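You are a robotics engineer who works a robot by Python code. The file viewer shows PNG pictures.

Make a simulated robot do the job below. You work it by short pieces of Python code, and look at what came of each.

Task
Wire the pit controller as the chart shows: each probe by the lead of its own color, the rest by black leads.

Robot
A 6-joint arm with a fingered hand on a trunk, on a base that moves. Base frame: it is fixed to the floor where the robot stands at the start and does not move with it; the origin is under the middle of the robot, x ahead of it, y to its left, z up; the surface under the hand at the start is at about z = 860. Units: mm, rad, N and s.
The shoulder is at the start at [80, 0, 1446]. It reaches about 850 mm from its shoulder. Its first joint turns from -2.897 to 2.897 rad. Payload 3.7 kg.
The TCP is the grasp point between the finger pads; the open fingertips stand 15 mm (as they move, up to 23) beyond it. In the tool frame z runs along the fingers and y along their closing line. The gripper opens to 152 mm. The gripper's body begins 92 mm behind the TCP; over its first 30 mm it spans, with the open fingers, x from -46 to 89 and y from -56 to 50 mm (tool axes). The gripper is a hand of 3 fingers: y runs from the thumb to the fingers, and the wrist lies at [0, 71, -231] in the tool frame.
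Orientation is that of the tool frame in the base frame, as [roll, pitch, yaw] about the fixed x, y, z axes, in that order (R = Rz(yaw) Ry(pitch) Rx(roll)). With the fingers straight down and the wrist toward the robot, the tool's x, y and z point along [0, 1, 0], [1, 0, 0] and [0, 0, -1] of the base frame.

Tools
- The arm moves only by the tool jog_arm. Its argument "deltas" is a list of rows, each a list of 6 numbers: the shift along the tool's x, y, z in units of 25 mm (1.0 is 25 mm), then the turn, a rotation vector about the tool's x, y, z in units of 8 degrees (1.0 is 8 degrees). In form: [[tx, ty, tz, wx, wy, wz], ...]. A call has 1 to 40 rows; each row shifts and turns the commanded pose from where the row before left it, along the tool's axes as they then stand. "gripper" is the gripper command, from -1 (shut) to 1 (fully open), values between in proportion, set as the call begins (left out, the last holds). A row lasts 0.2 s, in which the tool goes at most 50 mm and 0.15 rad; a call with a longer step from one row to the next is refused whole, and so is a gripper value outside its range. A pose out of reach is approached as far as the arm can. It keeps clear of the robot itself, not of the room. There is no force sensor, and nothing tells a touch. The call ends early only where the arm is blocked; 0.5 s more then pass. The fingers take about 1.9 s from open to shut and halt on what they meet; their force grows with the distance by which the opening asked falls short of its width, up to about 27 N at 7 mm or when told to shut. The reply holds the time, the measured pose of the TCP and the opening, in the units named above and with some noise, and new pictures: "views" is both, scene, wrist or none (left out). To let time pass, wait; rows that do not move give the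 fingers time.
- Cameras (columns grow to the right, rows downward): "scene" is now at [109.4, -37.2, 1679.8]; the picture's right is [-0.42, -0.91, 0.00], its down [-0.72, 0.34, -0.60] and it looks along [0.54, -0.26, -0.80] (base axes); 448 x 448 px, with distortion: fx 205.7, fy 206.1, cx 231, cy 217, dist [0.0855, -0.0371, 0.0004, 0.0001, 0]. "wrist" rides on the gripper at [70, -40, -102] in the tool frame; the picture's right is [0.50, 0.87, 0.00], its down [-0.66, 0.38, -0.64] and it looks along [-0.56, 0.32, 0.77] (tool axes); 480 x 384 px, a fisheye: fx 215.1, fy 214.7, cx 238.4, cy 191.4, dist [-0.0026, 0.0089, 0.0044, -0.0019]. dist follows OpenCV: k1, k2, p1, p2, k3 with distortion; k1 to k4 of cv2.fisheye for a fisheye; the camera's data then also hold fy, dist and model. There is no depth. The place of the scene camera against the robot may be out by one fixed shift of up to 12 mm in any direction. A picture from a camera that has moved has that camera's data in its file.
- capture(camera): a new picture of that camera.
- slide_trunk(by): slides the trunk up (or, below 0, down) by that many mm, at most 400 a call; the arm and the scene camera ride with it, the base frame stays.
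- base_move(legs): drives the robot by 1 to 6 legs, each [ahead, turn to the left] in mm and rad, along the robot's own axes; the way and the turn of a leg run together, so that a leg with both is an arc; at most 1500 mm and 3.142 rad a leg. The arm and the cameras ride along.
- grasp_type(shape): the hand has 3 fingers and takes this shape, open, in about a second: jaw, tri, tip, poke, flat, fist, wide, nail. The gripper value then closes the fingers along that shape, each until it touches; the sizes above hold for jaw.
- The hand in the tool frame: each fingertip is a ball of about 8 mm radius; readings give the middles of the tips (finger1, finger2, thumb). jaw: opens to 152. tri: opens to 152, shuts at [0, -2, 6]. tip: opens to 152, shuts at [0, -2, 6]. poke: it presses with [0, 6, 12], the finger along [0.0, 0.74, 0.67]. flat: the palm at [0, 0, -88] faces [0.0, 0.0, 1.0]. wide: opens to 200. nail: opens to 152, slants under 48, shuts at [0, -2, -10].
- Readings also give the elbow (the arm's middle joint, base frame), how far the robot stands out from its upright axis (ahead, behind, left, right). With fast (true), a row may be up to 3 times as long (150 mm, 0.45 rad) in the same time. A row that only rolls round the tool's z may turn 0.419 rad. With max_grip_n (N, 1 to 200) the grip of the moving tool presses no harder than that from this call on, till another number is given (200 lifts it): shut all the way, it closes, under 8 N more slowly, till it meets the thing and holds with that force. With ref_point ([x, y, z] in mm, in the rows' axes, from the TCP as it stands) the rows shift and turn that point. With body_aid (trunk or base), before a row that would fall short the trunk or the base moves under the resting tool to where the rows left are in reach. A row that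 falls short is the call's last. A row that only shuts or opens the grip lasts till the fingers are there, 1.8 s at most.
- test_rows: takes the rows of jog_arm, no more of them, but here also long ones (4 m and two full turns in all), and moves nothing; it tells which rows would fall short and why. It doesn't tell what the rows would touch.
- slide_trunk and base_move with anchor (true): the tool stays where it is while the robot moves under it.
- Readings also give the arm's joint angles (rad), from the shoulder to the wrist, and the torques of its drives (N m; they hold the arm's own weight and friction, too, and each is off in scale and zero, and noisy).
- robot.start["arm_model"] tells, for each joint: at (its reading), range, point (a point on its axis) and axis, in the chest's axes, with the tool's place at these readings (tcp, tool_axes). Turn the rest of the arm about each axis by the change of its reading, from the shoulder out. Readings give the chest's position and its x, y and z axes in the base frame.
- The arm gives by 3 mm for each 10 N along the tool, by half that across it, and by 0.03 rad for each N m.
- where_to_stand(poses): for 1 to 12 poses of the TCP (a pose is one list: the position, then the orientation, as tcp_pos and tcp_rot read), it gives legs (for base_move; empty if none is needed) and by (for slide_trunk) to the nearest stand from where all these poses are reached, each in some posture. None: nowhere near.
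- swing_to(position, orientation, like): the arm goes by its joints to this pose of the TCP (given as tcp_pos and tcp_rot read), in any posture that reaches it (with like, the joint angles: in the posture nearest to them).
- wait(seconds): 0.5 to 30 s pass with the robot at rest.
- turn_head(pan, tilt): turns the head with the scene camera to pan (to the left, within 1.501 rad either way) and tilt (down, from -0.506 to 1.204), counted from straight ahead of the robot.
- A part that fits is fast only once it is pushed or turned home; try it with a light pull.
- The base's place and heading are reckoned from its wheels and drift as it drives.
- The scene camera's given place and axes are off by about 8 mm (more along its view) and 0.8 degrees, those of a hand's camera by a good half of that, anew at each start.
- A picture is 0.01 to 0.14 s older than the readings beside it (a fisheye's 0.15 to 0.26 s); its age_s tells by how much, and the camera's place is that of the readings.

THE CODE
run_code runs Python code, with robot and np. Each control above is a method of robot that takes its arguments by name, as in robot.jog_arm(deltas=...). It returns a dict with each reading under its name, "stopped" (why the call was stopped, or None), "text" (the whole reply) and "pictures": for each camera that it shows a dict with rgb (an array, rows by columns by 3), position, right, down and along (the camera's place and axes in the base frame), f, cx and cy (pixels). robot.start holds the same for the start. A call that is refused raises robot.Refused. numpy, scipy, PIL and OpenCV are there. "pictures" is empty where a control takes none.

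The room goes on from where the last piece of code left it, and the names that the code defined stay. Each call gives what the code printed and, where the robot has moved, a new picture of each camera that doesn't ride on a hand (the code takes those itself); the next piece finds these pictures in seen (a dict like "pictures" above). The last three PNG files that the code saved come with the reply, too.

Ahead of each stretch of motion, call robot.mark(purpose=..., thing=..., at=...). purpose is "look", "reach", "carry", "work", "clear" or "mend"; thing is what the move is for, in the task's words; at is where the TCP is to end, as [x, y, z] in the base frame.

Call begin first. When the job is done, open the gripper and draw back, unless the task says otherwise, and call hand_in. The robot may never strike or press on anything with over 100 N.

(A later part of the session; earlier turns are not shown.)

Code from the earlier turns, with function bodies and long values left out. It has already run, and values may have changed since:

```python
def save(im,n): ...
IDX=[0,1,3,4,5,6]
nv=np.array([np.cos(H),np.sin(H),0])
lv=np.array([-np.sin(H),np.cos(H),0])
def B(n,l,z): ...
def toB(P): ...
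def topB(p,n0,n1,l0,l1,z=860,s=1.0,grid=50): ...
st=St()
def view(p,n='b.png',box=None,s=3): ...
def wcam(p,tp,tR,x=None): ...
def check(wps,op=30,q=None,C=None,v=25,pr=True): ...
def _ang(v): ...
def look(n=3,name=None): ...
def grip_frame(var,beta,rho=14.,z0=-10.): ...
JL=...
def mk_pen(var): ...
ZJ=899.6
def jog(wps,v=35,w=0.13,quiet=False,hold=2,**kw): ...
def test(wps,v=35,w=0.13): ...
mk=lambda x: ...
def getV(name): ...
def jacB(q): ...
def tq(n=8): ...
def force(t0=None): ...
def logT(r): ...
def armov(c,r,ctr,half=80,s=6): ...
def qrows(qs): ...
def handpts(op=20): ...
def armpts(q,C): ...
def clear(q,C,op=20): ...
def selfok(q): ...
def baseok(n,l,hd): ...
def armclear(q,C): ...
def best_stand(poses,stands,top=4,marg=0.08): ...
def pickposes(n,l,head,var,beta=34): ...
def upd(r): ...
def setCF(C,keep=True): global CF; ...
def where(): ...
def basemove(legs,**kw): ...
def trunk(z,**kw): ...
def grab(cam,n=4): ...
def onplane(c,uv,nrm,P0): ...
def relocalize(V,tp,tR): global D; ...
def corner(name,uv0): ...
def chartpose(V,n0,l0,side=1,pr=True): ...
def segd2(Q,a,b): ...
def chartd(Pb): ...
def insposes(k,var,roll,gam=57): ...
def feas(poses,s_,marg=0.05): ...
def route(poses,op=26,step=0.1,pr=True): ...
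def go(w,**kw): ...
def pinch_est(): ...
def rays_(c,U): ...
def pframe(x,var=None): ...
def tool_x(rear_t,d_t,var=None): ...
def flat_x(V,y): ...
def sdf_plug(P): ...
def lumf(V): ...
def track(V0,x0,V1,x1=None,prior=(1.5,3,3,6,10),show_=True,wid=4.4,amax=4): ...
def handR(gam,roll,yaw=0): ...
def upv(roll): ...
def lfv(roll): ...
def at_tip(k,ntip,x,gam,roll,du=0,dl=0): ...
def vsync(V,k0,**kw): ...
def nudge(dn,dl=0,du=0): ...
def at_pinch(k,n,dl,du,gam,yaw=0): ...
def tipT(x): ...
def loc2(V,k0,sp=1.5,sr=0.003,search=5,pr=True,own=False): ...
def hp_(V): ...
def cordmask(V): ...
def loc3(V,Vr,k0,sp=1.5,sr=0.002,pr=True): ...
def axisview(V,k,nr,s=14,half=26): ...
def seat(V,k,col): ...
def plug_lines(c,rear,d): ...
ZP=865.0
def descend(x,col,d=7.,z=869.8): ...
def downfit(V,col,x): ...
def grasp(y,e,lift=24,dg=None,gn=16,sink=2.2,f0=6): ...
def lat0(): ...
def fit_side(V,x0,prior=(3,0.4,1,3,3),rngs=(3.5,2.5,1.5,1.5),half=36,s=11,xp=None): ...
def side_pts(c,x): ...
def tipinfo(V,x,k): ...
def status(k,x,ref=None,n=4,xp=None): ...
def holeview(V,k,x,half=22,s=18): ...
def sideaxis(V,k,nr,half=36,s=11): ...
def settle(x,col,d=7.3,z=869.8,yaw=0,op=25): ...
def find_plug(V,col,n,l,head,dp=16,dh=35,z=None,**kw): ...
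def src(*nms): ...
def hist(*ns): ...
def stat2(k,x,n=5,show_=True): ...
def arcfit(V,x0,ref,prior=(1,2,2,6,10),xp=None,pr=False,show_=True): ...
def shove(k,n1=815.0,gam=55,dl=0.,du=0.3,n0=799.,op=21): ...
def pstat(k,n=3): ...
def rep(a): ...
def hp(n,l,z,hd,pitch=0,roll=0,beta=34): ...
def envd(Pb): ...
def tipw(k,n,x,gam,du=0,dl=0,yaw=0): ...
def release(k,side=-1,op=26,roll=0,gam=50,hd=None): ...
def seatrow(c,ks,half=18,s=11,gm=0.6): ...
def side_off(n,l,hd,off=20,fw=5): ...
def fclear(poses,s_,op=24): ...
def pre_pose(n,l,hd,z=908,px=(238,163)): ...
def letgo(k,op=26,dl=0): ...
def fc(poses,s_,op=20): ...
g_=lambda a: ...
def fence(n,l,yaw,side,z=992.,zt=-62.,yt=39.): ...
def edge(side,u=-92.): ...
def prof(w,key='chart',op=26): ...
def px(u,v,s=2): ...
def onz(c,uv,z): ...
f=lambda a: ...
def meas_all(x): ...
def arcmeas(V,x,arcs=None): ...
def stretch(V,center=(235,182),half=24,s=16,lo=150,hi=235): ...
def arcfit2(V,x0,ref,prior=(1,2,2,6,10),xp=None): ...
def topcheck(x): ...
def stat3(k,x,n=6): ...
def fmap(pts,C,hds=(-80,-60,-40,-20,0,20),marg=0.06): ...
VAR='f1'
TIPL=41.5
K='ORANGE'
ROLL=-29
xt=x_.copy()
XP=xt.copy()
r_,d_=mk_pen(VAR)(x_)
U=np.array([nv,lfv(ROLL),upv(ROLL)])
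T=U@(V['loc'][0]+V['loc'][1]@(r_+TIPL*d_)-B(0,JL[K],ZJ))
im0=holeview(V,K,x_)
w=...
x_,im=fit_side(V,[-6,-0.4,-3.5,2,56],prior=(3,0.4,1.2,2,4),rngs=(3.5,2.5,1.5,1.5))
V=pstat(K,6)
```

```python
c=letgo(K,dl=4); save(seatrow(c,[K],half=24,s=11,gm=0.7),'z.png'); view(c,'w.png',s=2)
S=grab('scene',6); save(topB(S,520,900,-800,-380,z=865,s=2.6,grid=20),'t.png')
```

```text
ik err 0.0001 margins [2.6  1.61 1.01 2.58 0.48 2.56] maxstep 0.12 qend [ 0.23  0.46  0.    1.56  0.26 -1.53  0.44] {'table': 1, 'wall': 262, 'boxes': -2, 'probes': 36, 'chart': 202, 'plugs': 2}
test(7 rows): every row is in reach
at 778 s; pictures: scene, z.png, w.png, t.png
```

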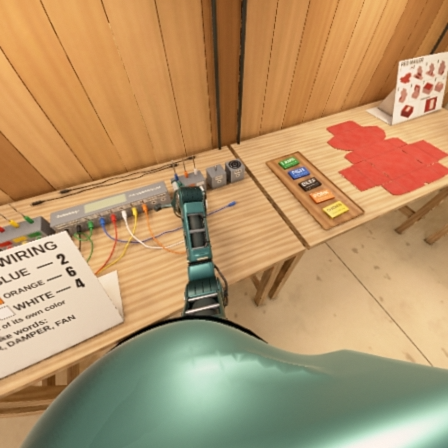

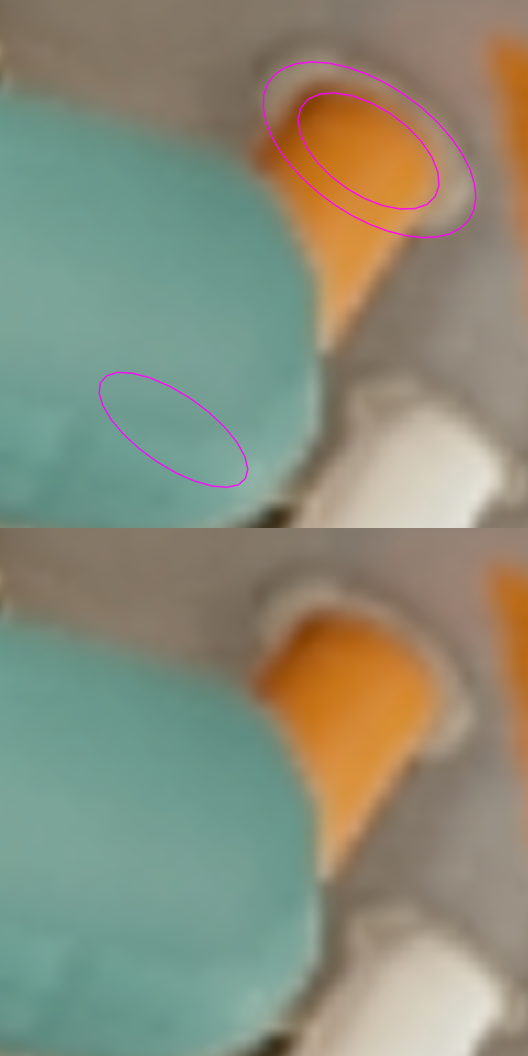

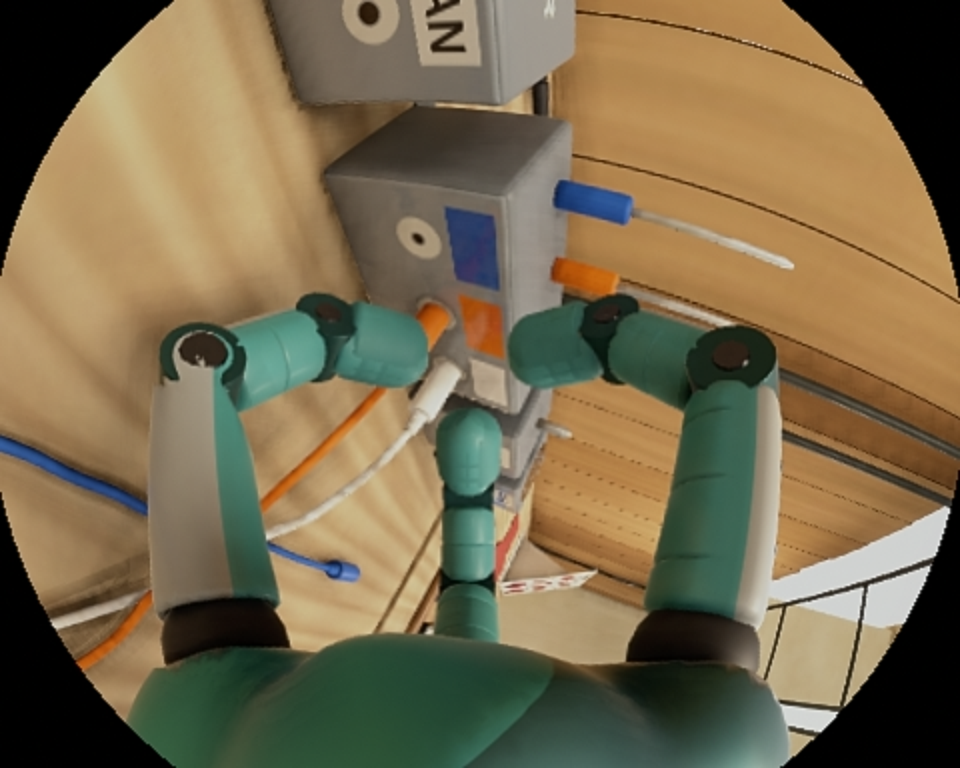

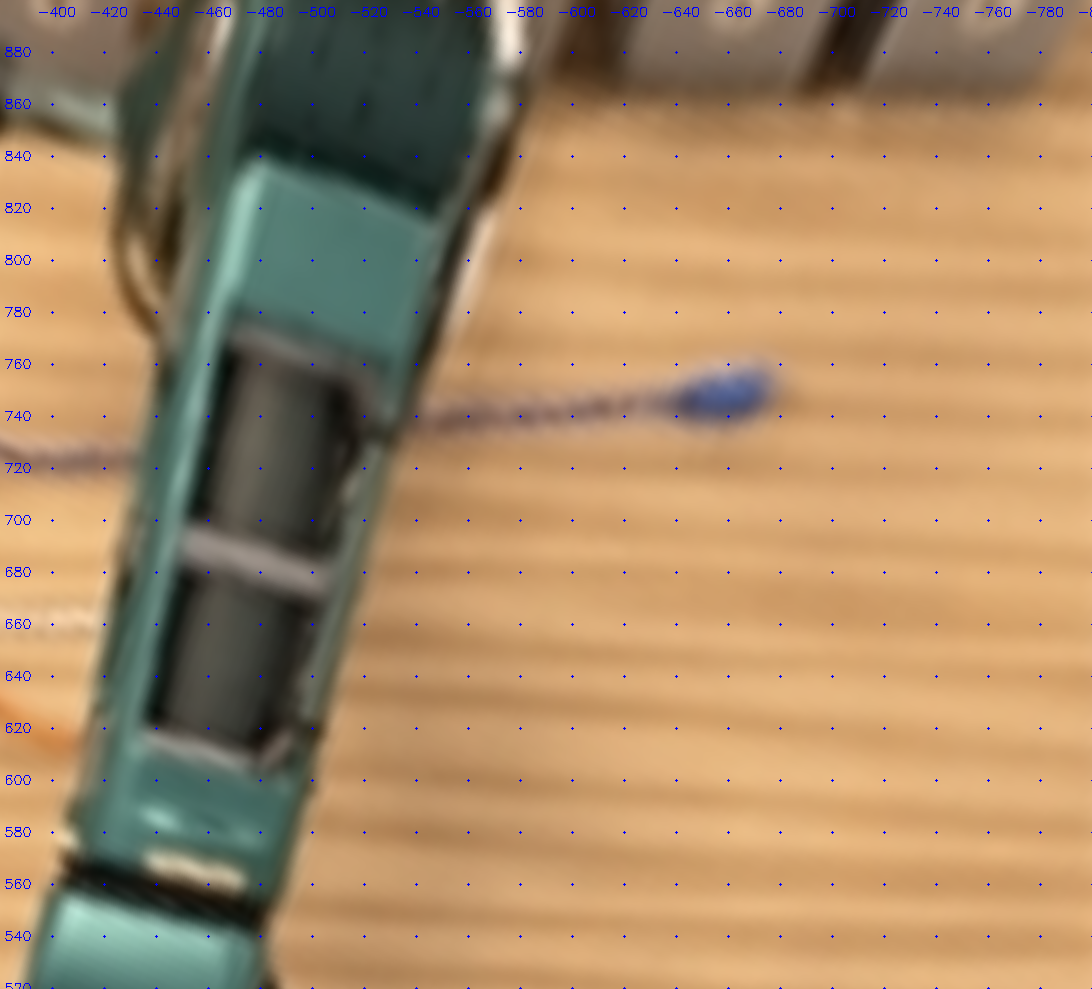

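```python
VAR='f1'; TIPL=41.5; ROLL=0
pp=pre_pose(723,-638,-82)
w,cl=route([hp(755,-570,985,-45,12,-10,36),pp],op=26); print([tuple(toB(p+R@grip_frame(VAR,0)[0]).round().astype(int).tolist()) for p,R,_ in w[::3]])
robot.mark(purpose='reach',thing='loose plug of the blue lead',at=list(map(float,pp[0])))
if min(cl.values())>8 and go(w,hold=3):
    V=look(5,'bR'); view(V,'w.png',s=2); x=find_plug(V,'blue',723,-638,-82,dp=16,dh=20,z=ZP)
```

```text
rows 16 qend [ 0.35  0.65  0.    1.31  0.13 -1.35  1.95] {'table': 36, 'wall': 284, 'boxes': 34, 'probes': 58, 'chart': 203, 'plugs': 17} selfok True
[(791, -507, 940), (781, -537, 957), (766, -560, 974), (752, -580, 974), (743, -603, 941), (733, -620, 908)]
test(16 rows): every row is in reach
t 781.7 pinch [ 734.3 -620.7  908.6] fk-cmd [ 1.  -0.3  0.6] [-0.2   0.28  0.14] open 27.3 rho [22.3 21.9 22.2] z [-10.2  -9.8  -9.7] tipz [925.2 906.4 906. ] 
   q [0.349, 0.654, 0.0, 1.297, 0.124, -1.349, 1.944] tq [-0.38, 14.48, -0.95, 5.25, 0.02, 0.74, -0.25]
coarse [   0.95  725.   -639.    -86.  ]
plug blue rear n,l,head,z [ 724.7 -638.4  -84.4  865. ] sd [0.27 0.13 0.82 0.01] med 0.17 [30]
at 782 s; pictures: scene, w.png, fit.png
```

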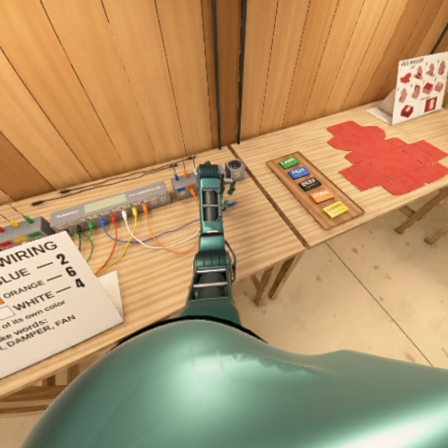

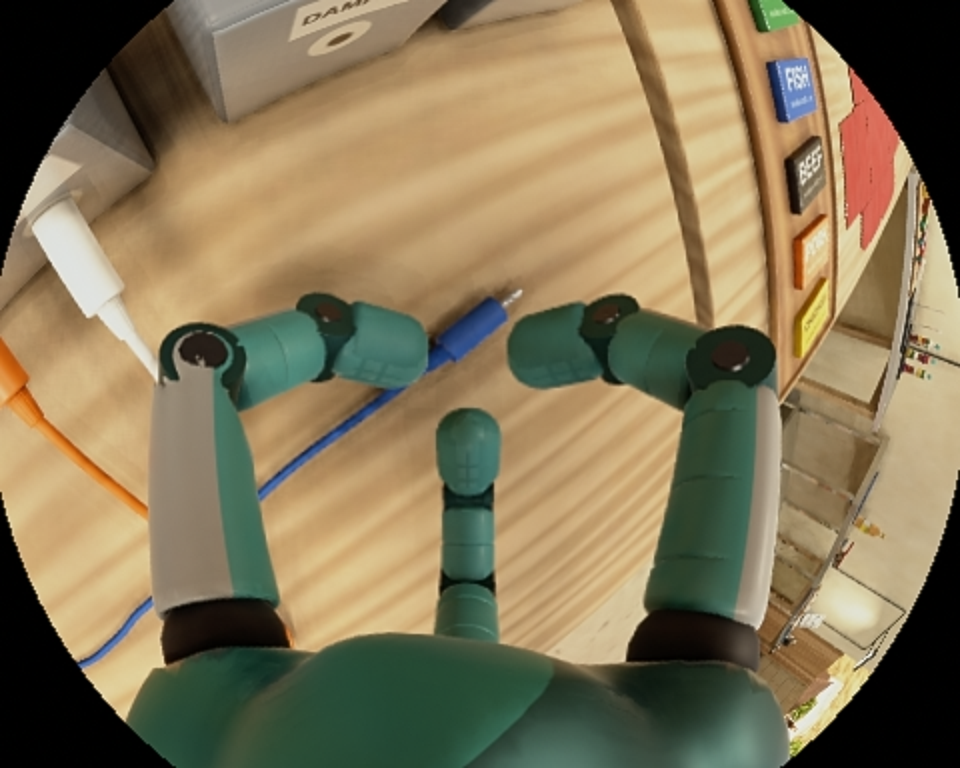

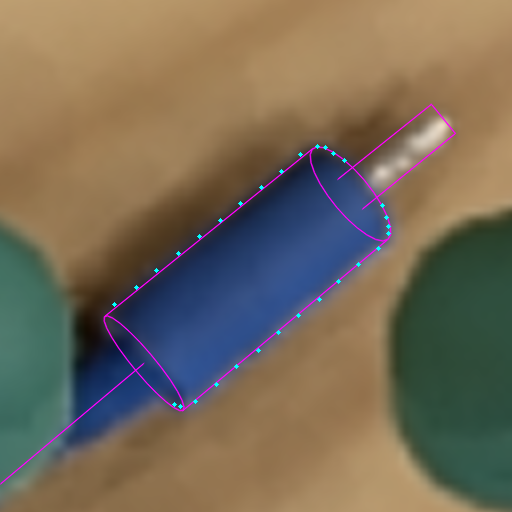

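```python
Vd,y,e=descend(x,'blue',d=7.3,z=869.3)
if np.abs(e-[7.3,0]).max()<2.5 and abs(y[2]-x[2])<4:
    y[2]=(y[2]+x[2])/2
    V=grasp(y,e,dg=7.3,sink=3.0,lift=26); WPIN=0.7
    xt,im=fit_side(V,[-6.5,lat0(),-4.2,1,37],xp=[-6.5,lat0(),-4.4,1.5,37],half=44,s=10); save(im,'fit2.png'); print(st.tips,topcheck(xt))
```

```text
ik err 0.0000 margins [2.47 1.52 1.14 2.73 0.7  1.06] maxstep 0.05 qend [ 0.4   0.64  0.    1.18  0.14 -1.21  1.92] {'table': -3, 'wall': 293, 'boxes': 48, 'probes': 78, 'chart': 237, 'plugs': 22}
t 783.8 pinch [ 726.3 -644.9  871.8] fk-cmd [0.9 0.8 2.6] [-0.16 -0.11  0.19] open 26.3 rho [22.3 20.6 21.2] z [-10.2 -10.2 -10.5] tipz [888.4 870.3 870. ] 
   q [0.394, 0.639, 0.0, 1.182, 0.134, -1.215, 1.923] tq [-1.37, 13.85, -0.64, 3.75, 0.35, 0.61, 0.0]
plug blue rear n,l,head,z [ 725.3 -638.1  -83.6  865.2] sd [0.24 0.11 0.76 0.01] med 0.13 [24]
pinch ahead of rear 6.8, left 0.2
closed 13.1 [  8.2   5.3 -13.6 -12.9   8.3 -10.7   0.1 -14.5  -9.8] [ 725.9 -645.   870.4]
lifted 13.0
t 787.8 pinch [ 726.3 -646.3  895.4] fk-cmd [ 1.1 -0.1  0.2] [-0.19 -0.16  0.17] open 9.2 rho [ 4.8 12.9 13.7] z [-15.5 -10.2  -9.6] tipz [906.6 895.9 895.4] 
   q [0.396, 0.653, 0.0, 1.246, 0.131, -1.29, 1.934] tq [-0.02, 15.29, -0.95, 5.28, -0.02, 0.8, -0.14]
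side fit [-5.55  0.38 -4.48 -0.63 34.75] n 32 med 0.20
[[  3.7   3.1 -15.5]
 [-11.1   6.5 -10.2]
 [  0.3 -13.7  -9.6]] 15.7
at 788 s; pictures: scene, fit.png, fit2.png
```

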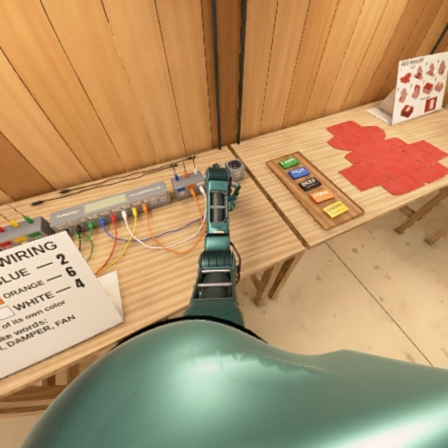

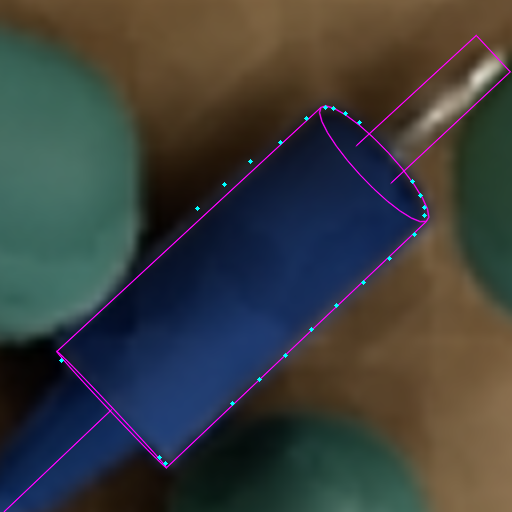

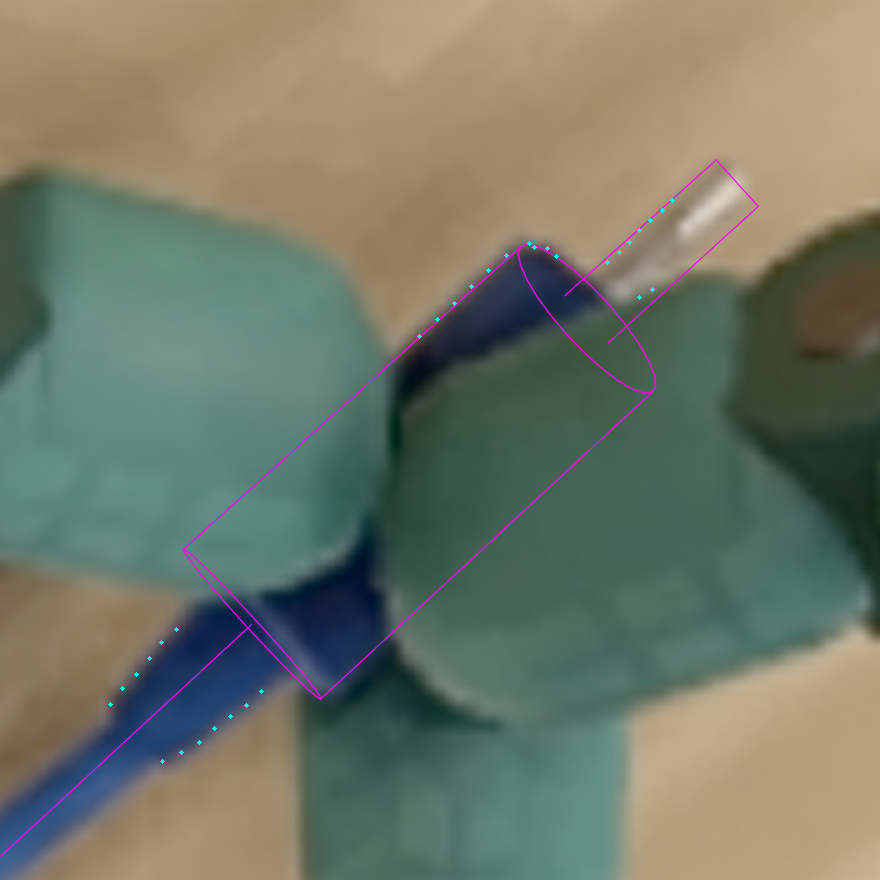

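```python
XP=xt.copy(); K='BLUE'; ROLL=-29
tg=at_tip(K,829,np.array([-5.5,0,-4.4,1,37.]),43,ROLL); tg=(tg[0]-2*lv,tg[1])
w,cl=route([hp(730,-625,938,-66,3),hp(742,-545,958,-28,8,-12),hp(766,-478,938,-2,5,-25,37),tg],op=10); w=[(p,R,28) for p,R,_ in w]
robot.mark(purpose='carry',thing='blue plug to the BLUE probe jack',at=list(map(float,tg[0])))
if min(cl.values())>1 and go(w,hold=3):
    V=look(6,'pre'); tp,tR=vsync(V,K,own=True,sp=2.5); VPRE=wcam(V,tp,tR); T0q=np.array(st.r['joint torques'])[IDX]; WPIN=0
    V,x_,im=status(K,xt,None,n=8); x_,im=fit_side(V,[-5.5,0,-4.4,1,37.],prior=(3,0.4,1,3,4),rngs=(3.5,2.5,2,1.5,1.5)); tipinfo(V,x_,K); print(topcheck(x_))
    save(im,'a.png'); save(holeview(V,K,x_),'b.png'); view(V,'w.png',s=2)
```

```text
rows 16 qend [ 0.14  0.59  0.    1.34  0.15 -1.65  0.64] {'table': 12, 'wall': 278, 'boxes': 11, 'probes': 53, 'chart': 179, 'plugs': 15} selfok True
test(16 rows): every row is in reach
t 792.1 pinch [ 793.1 -480.5  900.2] fk-cmd [0.4 0.5 0.1] [ 0.08 -0.3   0.16] open 10.0 rho [ 8.3 12.9 13.7] z [-11.3 -10.2  -9.6] tipz [910.2 906.2 894.4] 
   q [0.143, 0.586, 0.0, 1.346, 0.152, -1.642, 0.632] tq [-0.13, 14.62, -0.38, 5.21, 0.1, 0.62, -0.08]
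loc2 [ 1.99 -2.72 -0.99] [-0.05  0.02  0.05] [('cFAN', [-0.0, 0.0]), ('BLUE', [0.0, -0.0])]
base [ 124.1 -371.2 1300. ] hd -0.5
  pinch [795.1  -3.3  -2.3] tip [831.3  -4.   -1.3] pitch 8.6 yaw -1.6 lag [ 0.  0. -0.] F [0. 0. 0.] tips [  7.3   3.9 -11.3 -11.1   6.5 -10.2   0.3 -13.7  -9.6]
side fit [-4.73 -0.26 -4.    3.22 40.11] n 32 med 0.17
tip [831.98  -1.88  -4.16] sight [ 0.45 -0.49 -0.75] dir [2.3 3.3]
14.8
at 792 s; pictures: scene, a.png, b.png, w.png
```

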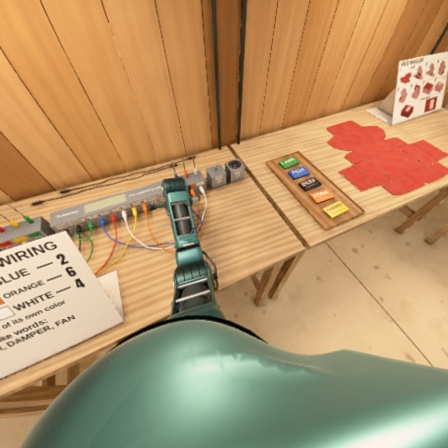

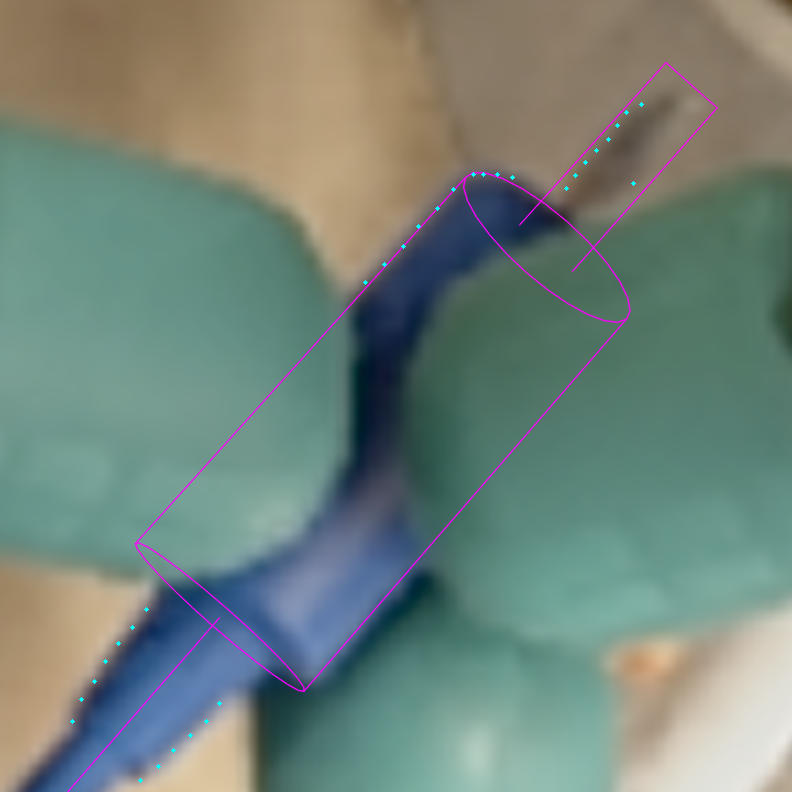

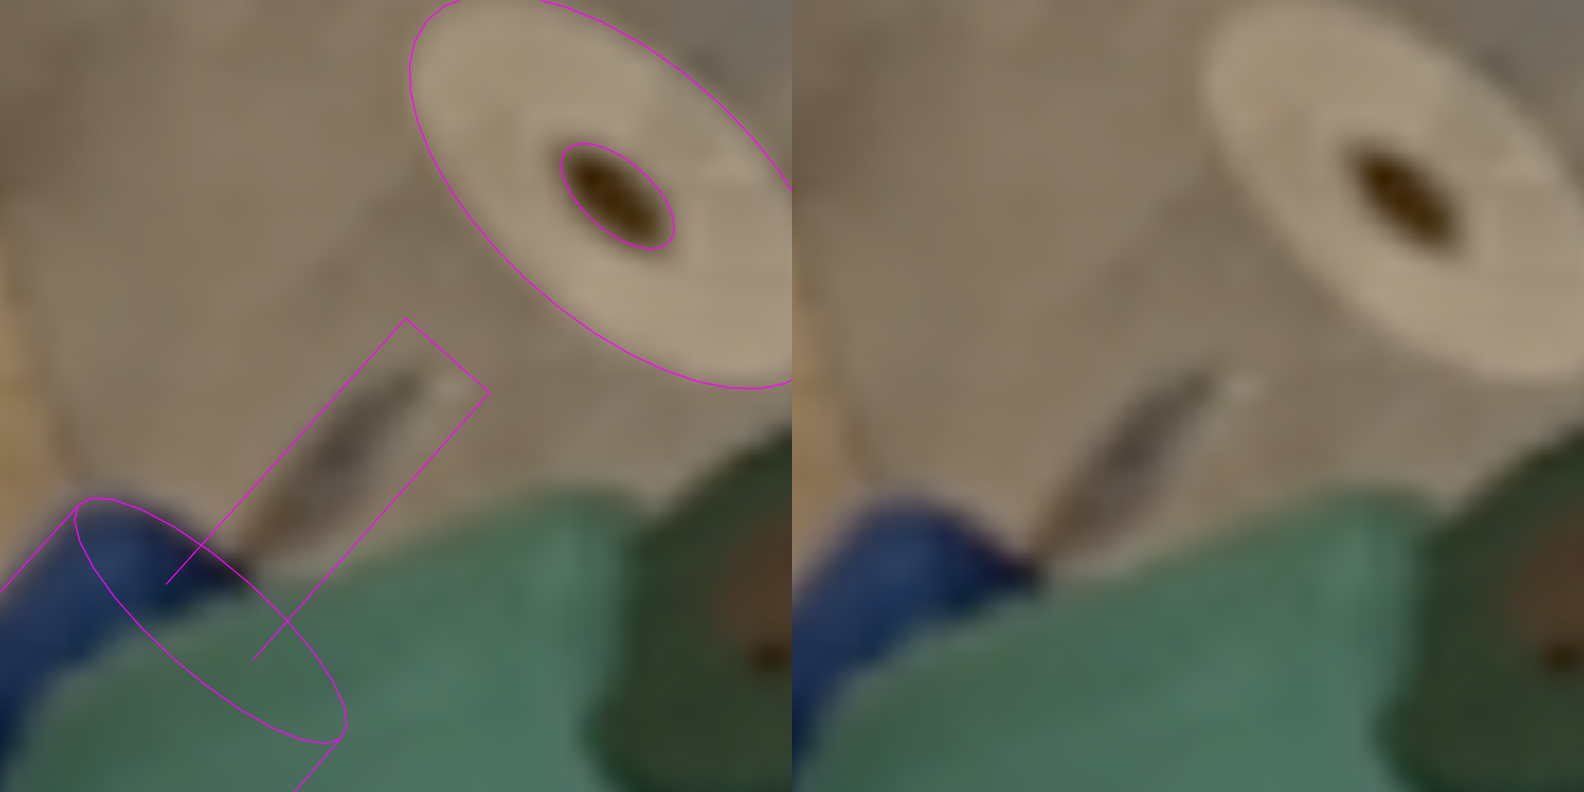

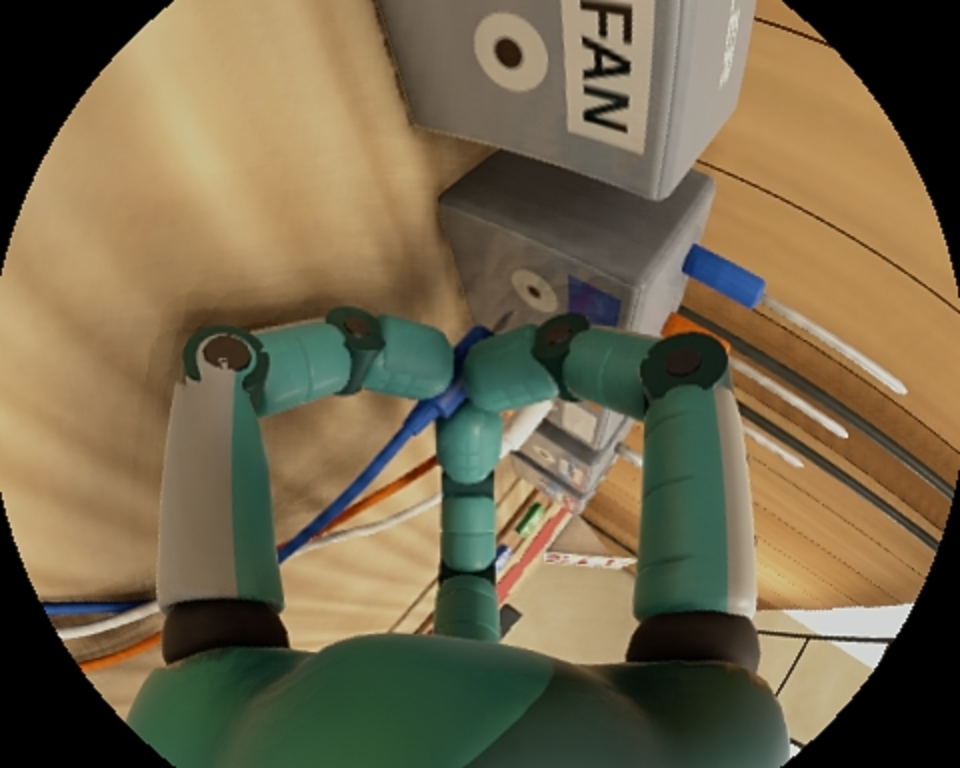

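```python
xt=x_.copy(); XP=xt.copy()
robot.mark(purpose='work',thing='push blue plug into the BLUE probe jack',at=list(map(float,nudge(21))))
jog([tipw(K,836.5,xt,45,du=0.0,dl=0.0,yaw=2.5)+(3.5,)],hold=2,quiet=True)
V,x_,im=status(K,xt,None,n=8); x_,im=fit_side(V,xt,prior=(3,0.4,0.7,1,4),rngs=(2,1.5,1.5),xp=XP); tipinfo(V,x_,K); print(topcheck(x_))
save(holeview(V,K,x_),'a.png')
```

```text
pinch [799.5  -1.1   1.3] tip [836.5  -0.8   0.2] pitch 4.5 yaw 0.5 lag [-0.  -0.7  0.4] F [ 1.5  0.1 -1.2] tips [  7.3   3.9 -11.3 -11.1   6.5 -10.2   0.3 -13.7  -9.6]
side fit [-4.55 -0.42 -4.04  3.29 40.66] n 34 med 0.13
tip [836.67  -0.93  -0.17] sight [ 0.45 -0.5  -0.74] dir [0.5 3.9]
15.0
at 793 s; pictures: scene, a.png
```

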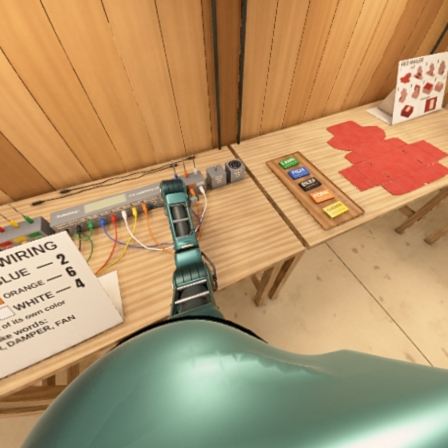

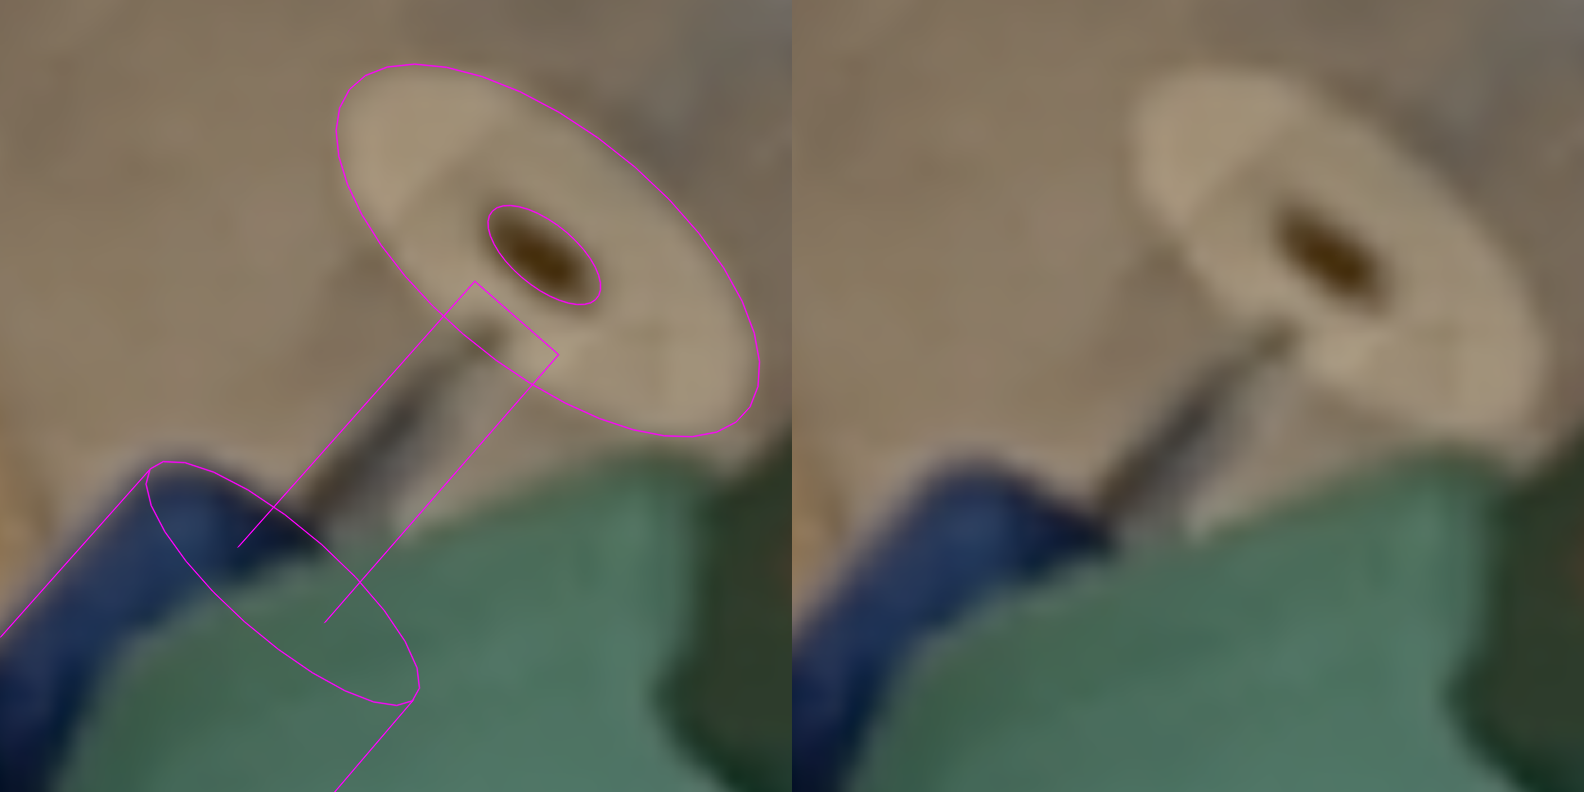

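```python
jog([(nudge(1.5,0.8,-0.1),st.cR,2),(nudge(7.0,0.7,0.5),st.cR,2.2)],hold=2,quiet=True)
V,x_,im=status(K,x_,None,n=6); x_,im=fit_side(V,x_,prior=(3,0.4,1,2,4),rngs=(2.5,2,1.5,1.5),xp=XP); tipinfo(V,x_,K)
save(sideaxis(V,K,802),'b.png')
```

```text
pinch [805.6   0.    1.7] tip [842.7   0.2   0.1] pitch 3.9 yaw 0.4 lag [-1.  -0.3  0.2] F [ 5.  -0.6 -1.9] tips [  6.    3.8 -12.5 -11.1   6.5 -10.2   0.3 -13.7  -9.6]
side fit [-4.75 -0.43 -4.05  3.35 39.79] n 31 med 0.11
tip [842.53   0.2    0.68] sight [ 0.45 -0.5  -0.74] dir [0.5 4.7]
at 795 s; pictures: scene, b.png
```

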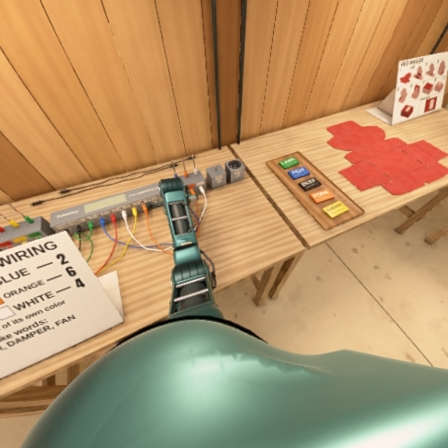

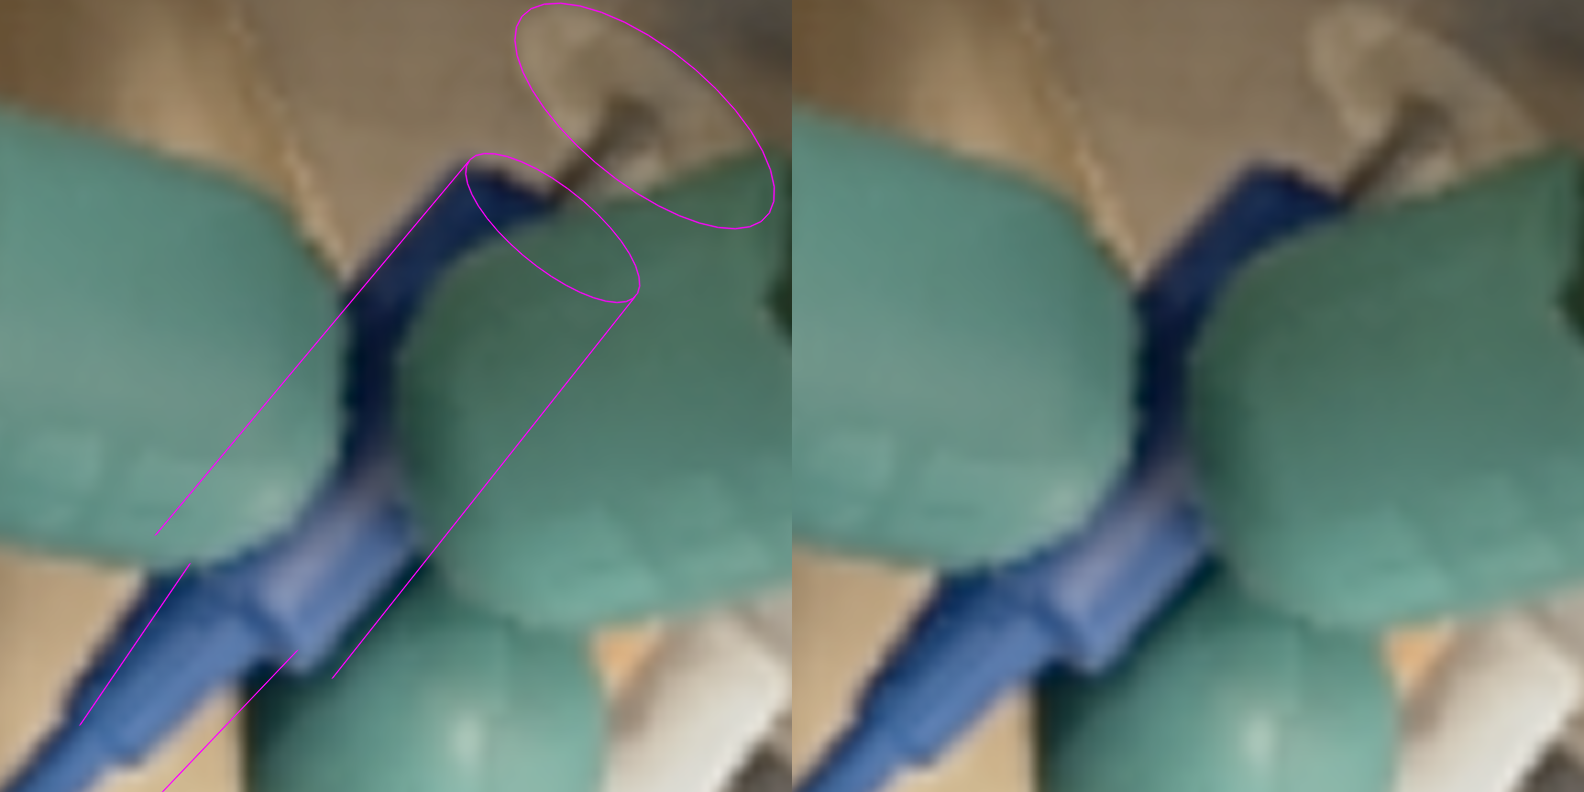

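```python
w=[at_pinch(K,808.5,0.5,3.8,50,2.5)+(1.5,),at_pinch(K,813.5,0.5,4.2,57,2.5)+(1.5,)]
check(w,op=8); jog(w,hold=2,quiet=True)
V,x_,im=status(K,x_,None,n=6); x_,im=fit_side(V,[-4.8,-0.4,-3.0,2.5,56],prior=(3,0.4,1.2,2,4),rngs=(3.5,2.5,1.5,1.5)); tipinfo(V,x_,K)
save(sideaxis(V,K,806),'a.png')
```

```text
ik err 0.0001 margins [2.7  1.62 1.17 2.64 0.49 2.41] maxstep 0.06 qend [ 0.16  0.49  0.    1.4   0.22 -1.4   0.49] {'table': 6, 'wall': 268, 'boxes': 1, 'probes': 44, 'chart': 181, 'plugs': 7}
  pinch [810.2  -0.3   2.5] tip [846.6   0.1   9. ] pitch 16.5 yaw 1.0 lag [-3.2 -0.8 -1.9] F [5.3 2.2 1.9] tips [  5.8   3.4 -12.9 -12.    6.8 -11.2   0.3 -13.7  -9.6]
side fit [-4.55 -0.49 -2.77  2.36 55.8 ] n 27 med 0.04
tip [847.21  -0.69   0.05] sight [ 0.57 -0.49 -0.66] dir [-0.1  0.6]
at 797 s; pictures: scene, a.png
```

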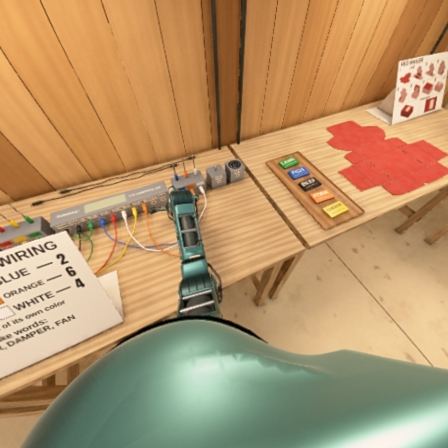

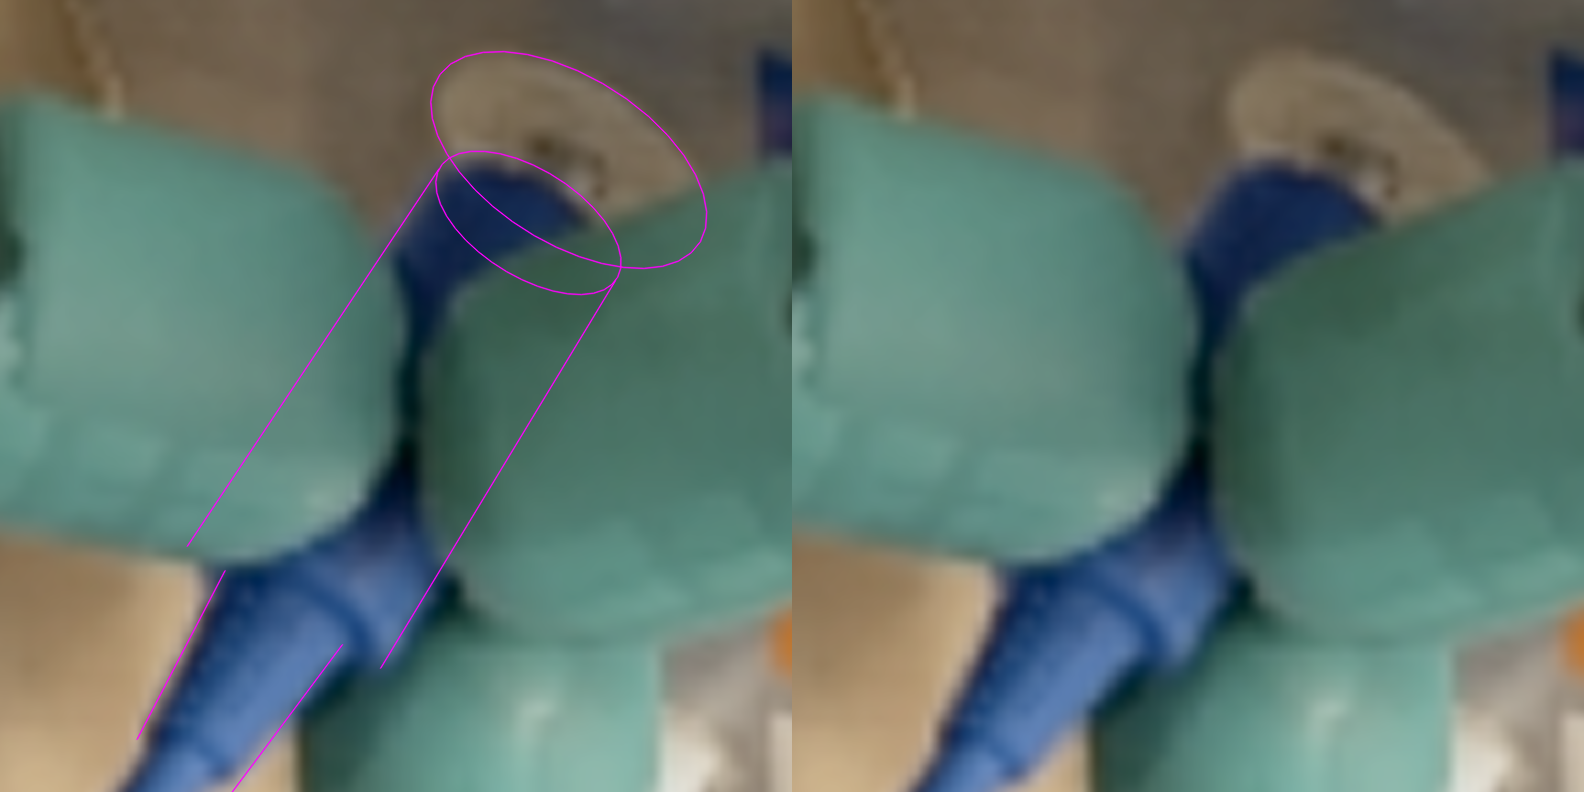

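```python
jog([(st.cp,st.cR),at_pinch(K,815,0.8,4.4,57.2,2.5)+(1.6,),at_pinch(K,826,0.7,4.7,58.5,2.5)+(2.2,)],hold=2,quiet=True,max_grip_n=26)
V=pstat(K,6); save(sideaxis(V,K,811),'a.png')
```

```text
pinch [817.7  -0.4   2.2] lag [-8.3 -1.2 -2.7] F [12.9  3.3  2.1] tips [  5.1   3.3 -13.1 -12.    6.8 -11.2  -0.3 -12.9 -10.1]
at 800 s; pictures: scene, a.png
```

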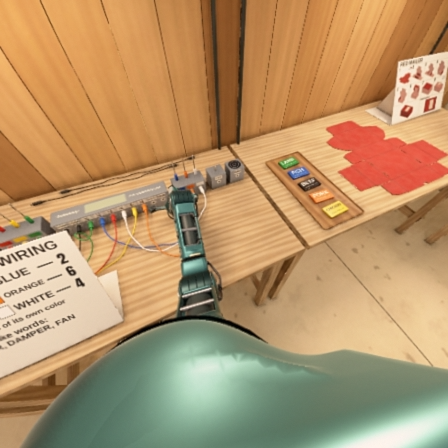

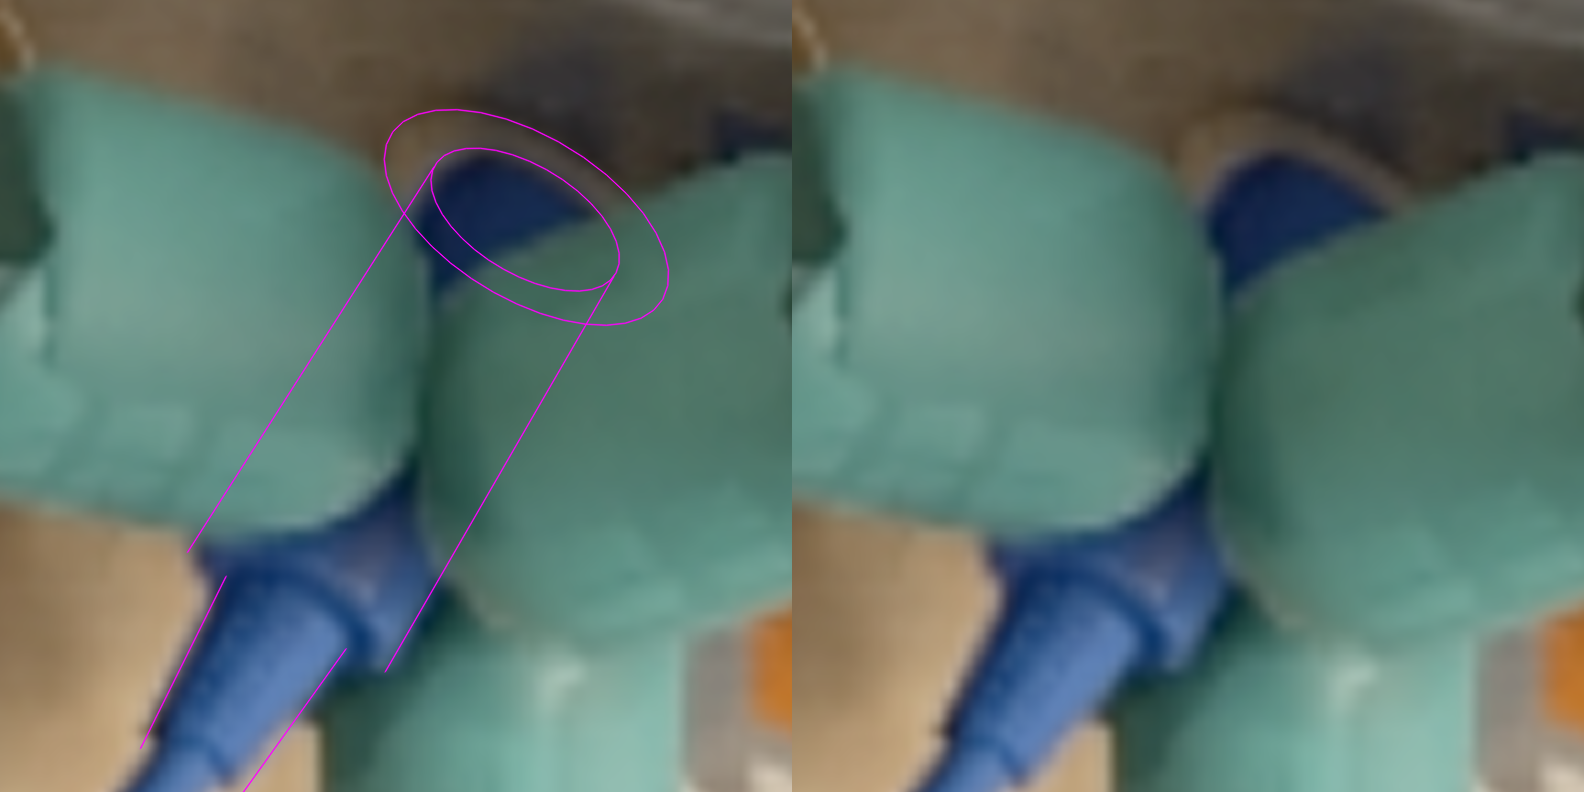

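```python
c=letgo(K,dl=12); save(seatrow(c,[K,'ORANGE','WHITE'],half=22,s=11,gm=0.7),'z.png'); view(c,'w.png',s=2)
```

```text
ik err 0.0001 margins [2.69 1.58 0.97 2.63 0.5  2.45] maxstep 0.08 qend [ 0.11  0.43  0.    1.6   0.2  -1.5   0.55] {'table': -1, 'wall': 260, 'boxes': -3, 'probes': 38, 'chart': 176, 'plugs': 1}
test(7 rows): every row is in reach
at 803 s; pictures: scene, z.png, w.png
```

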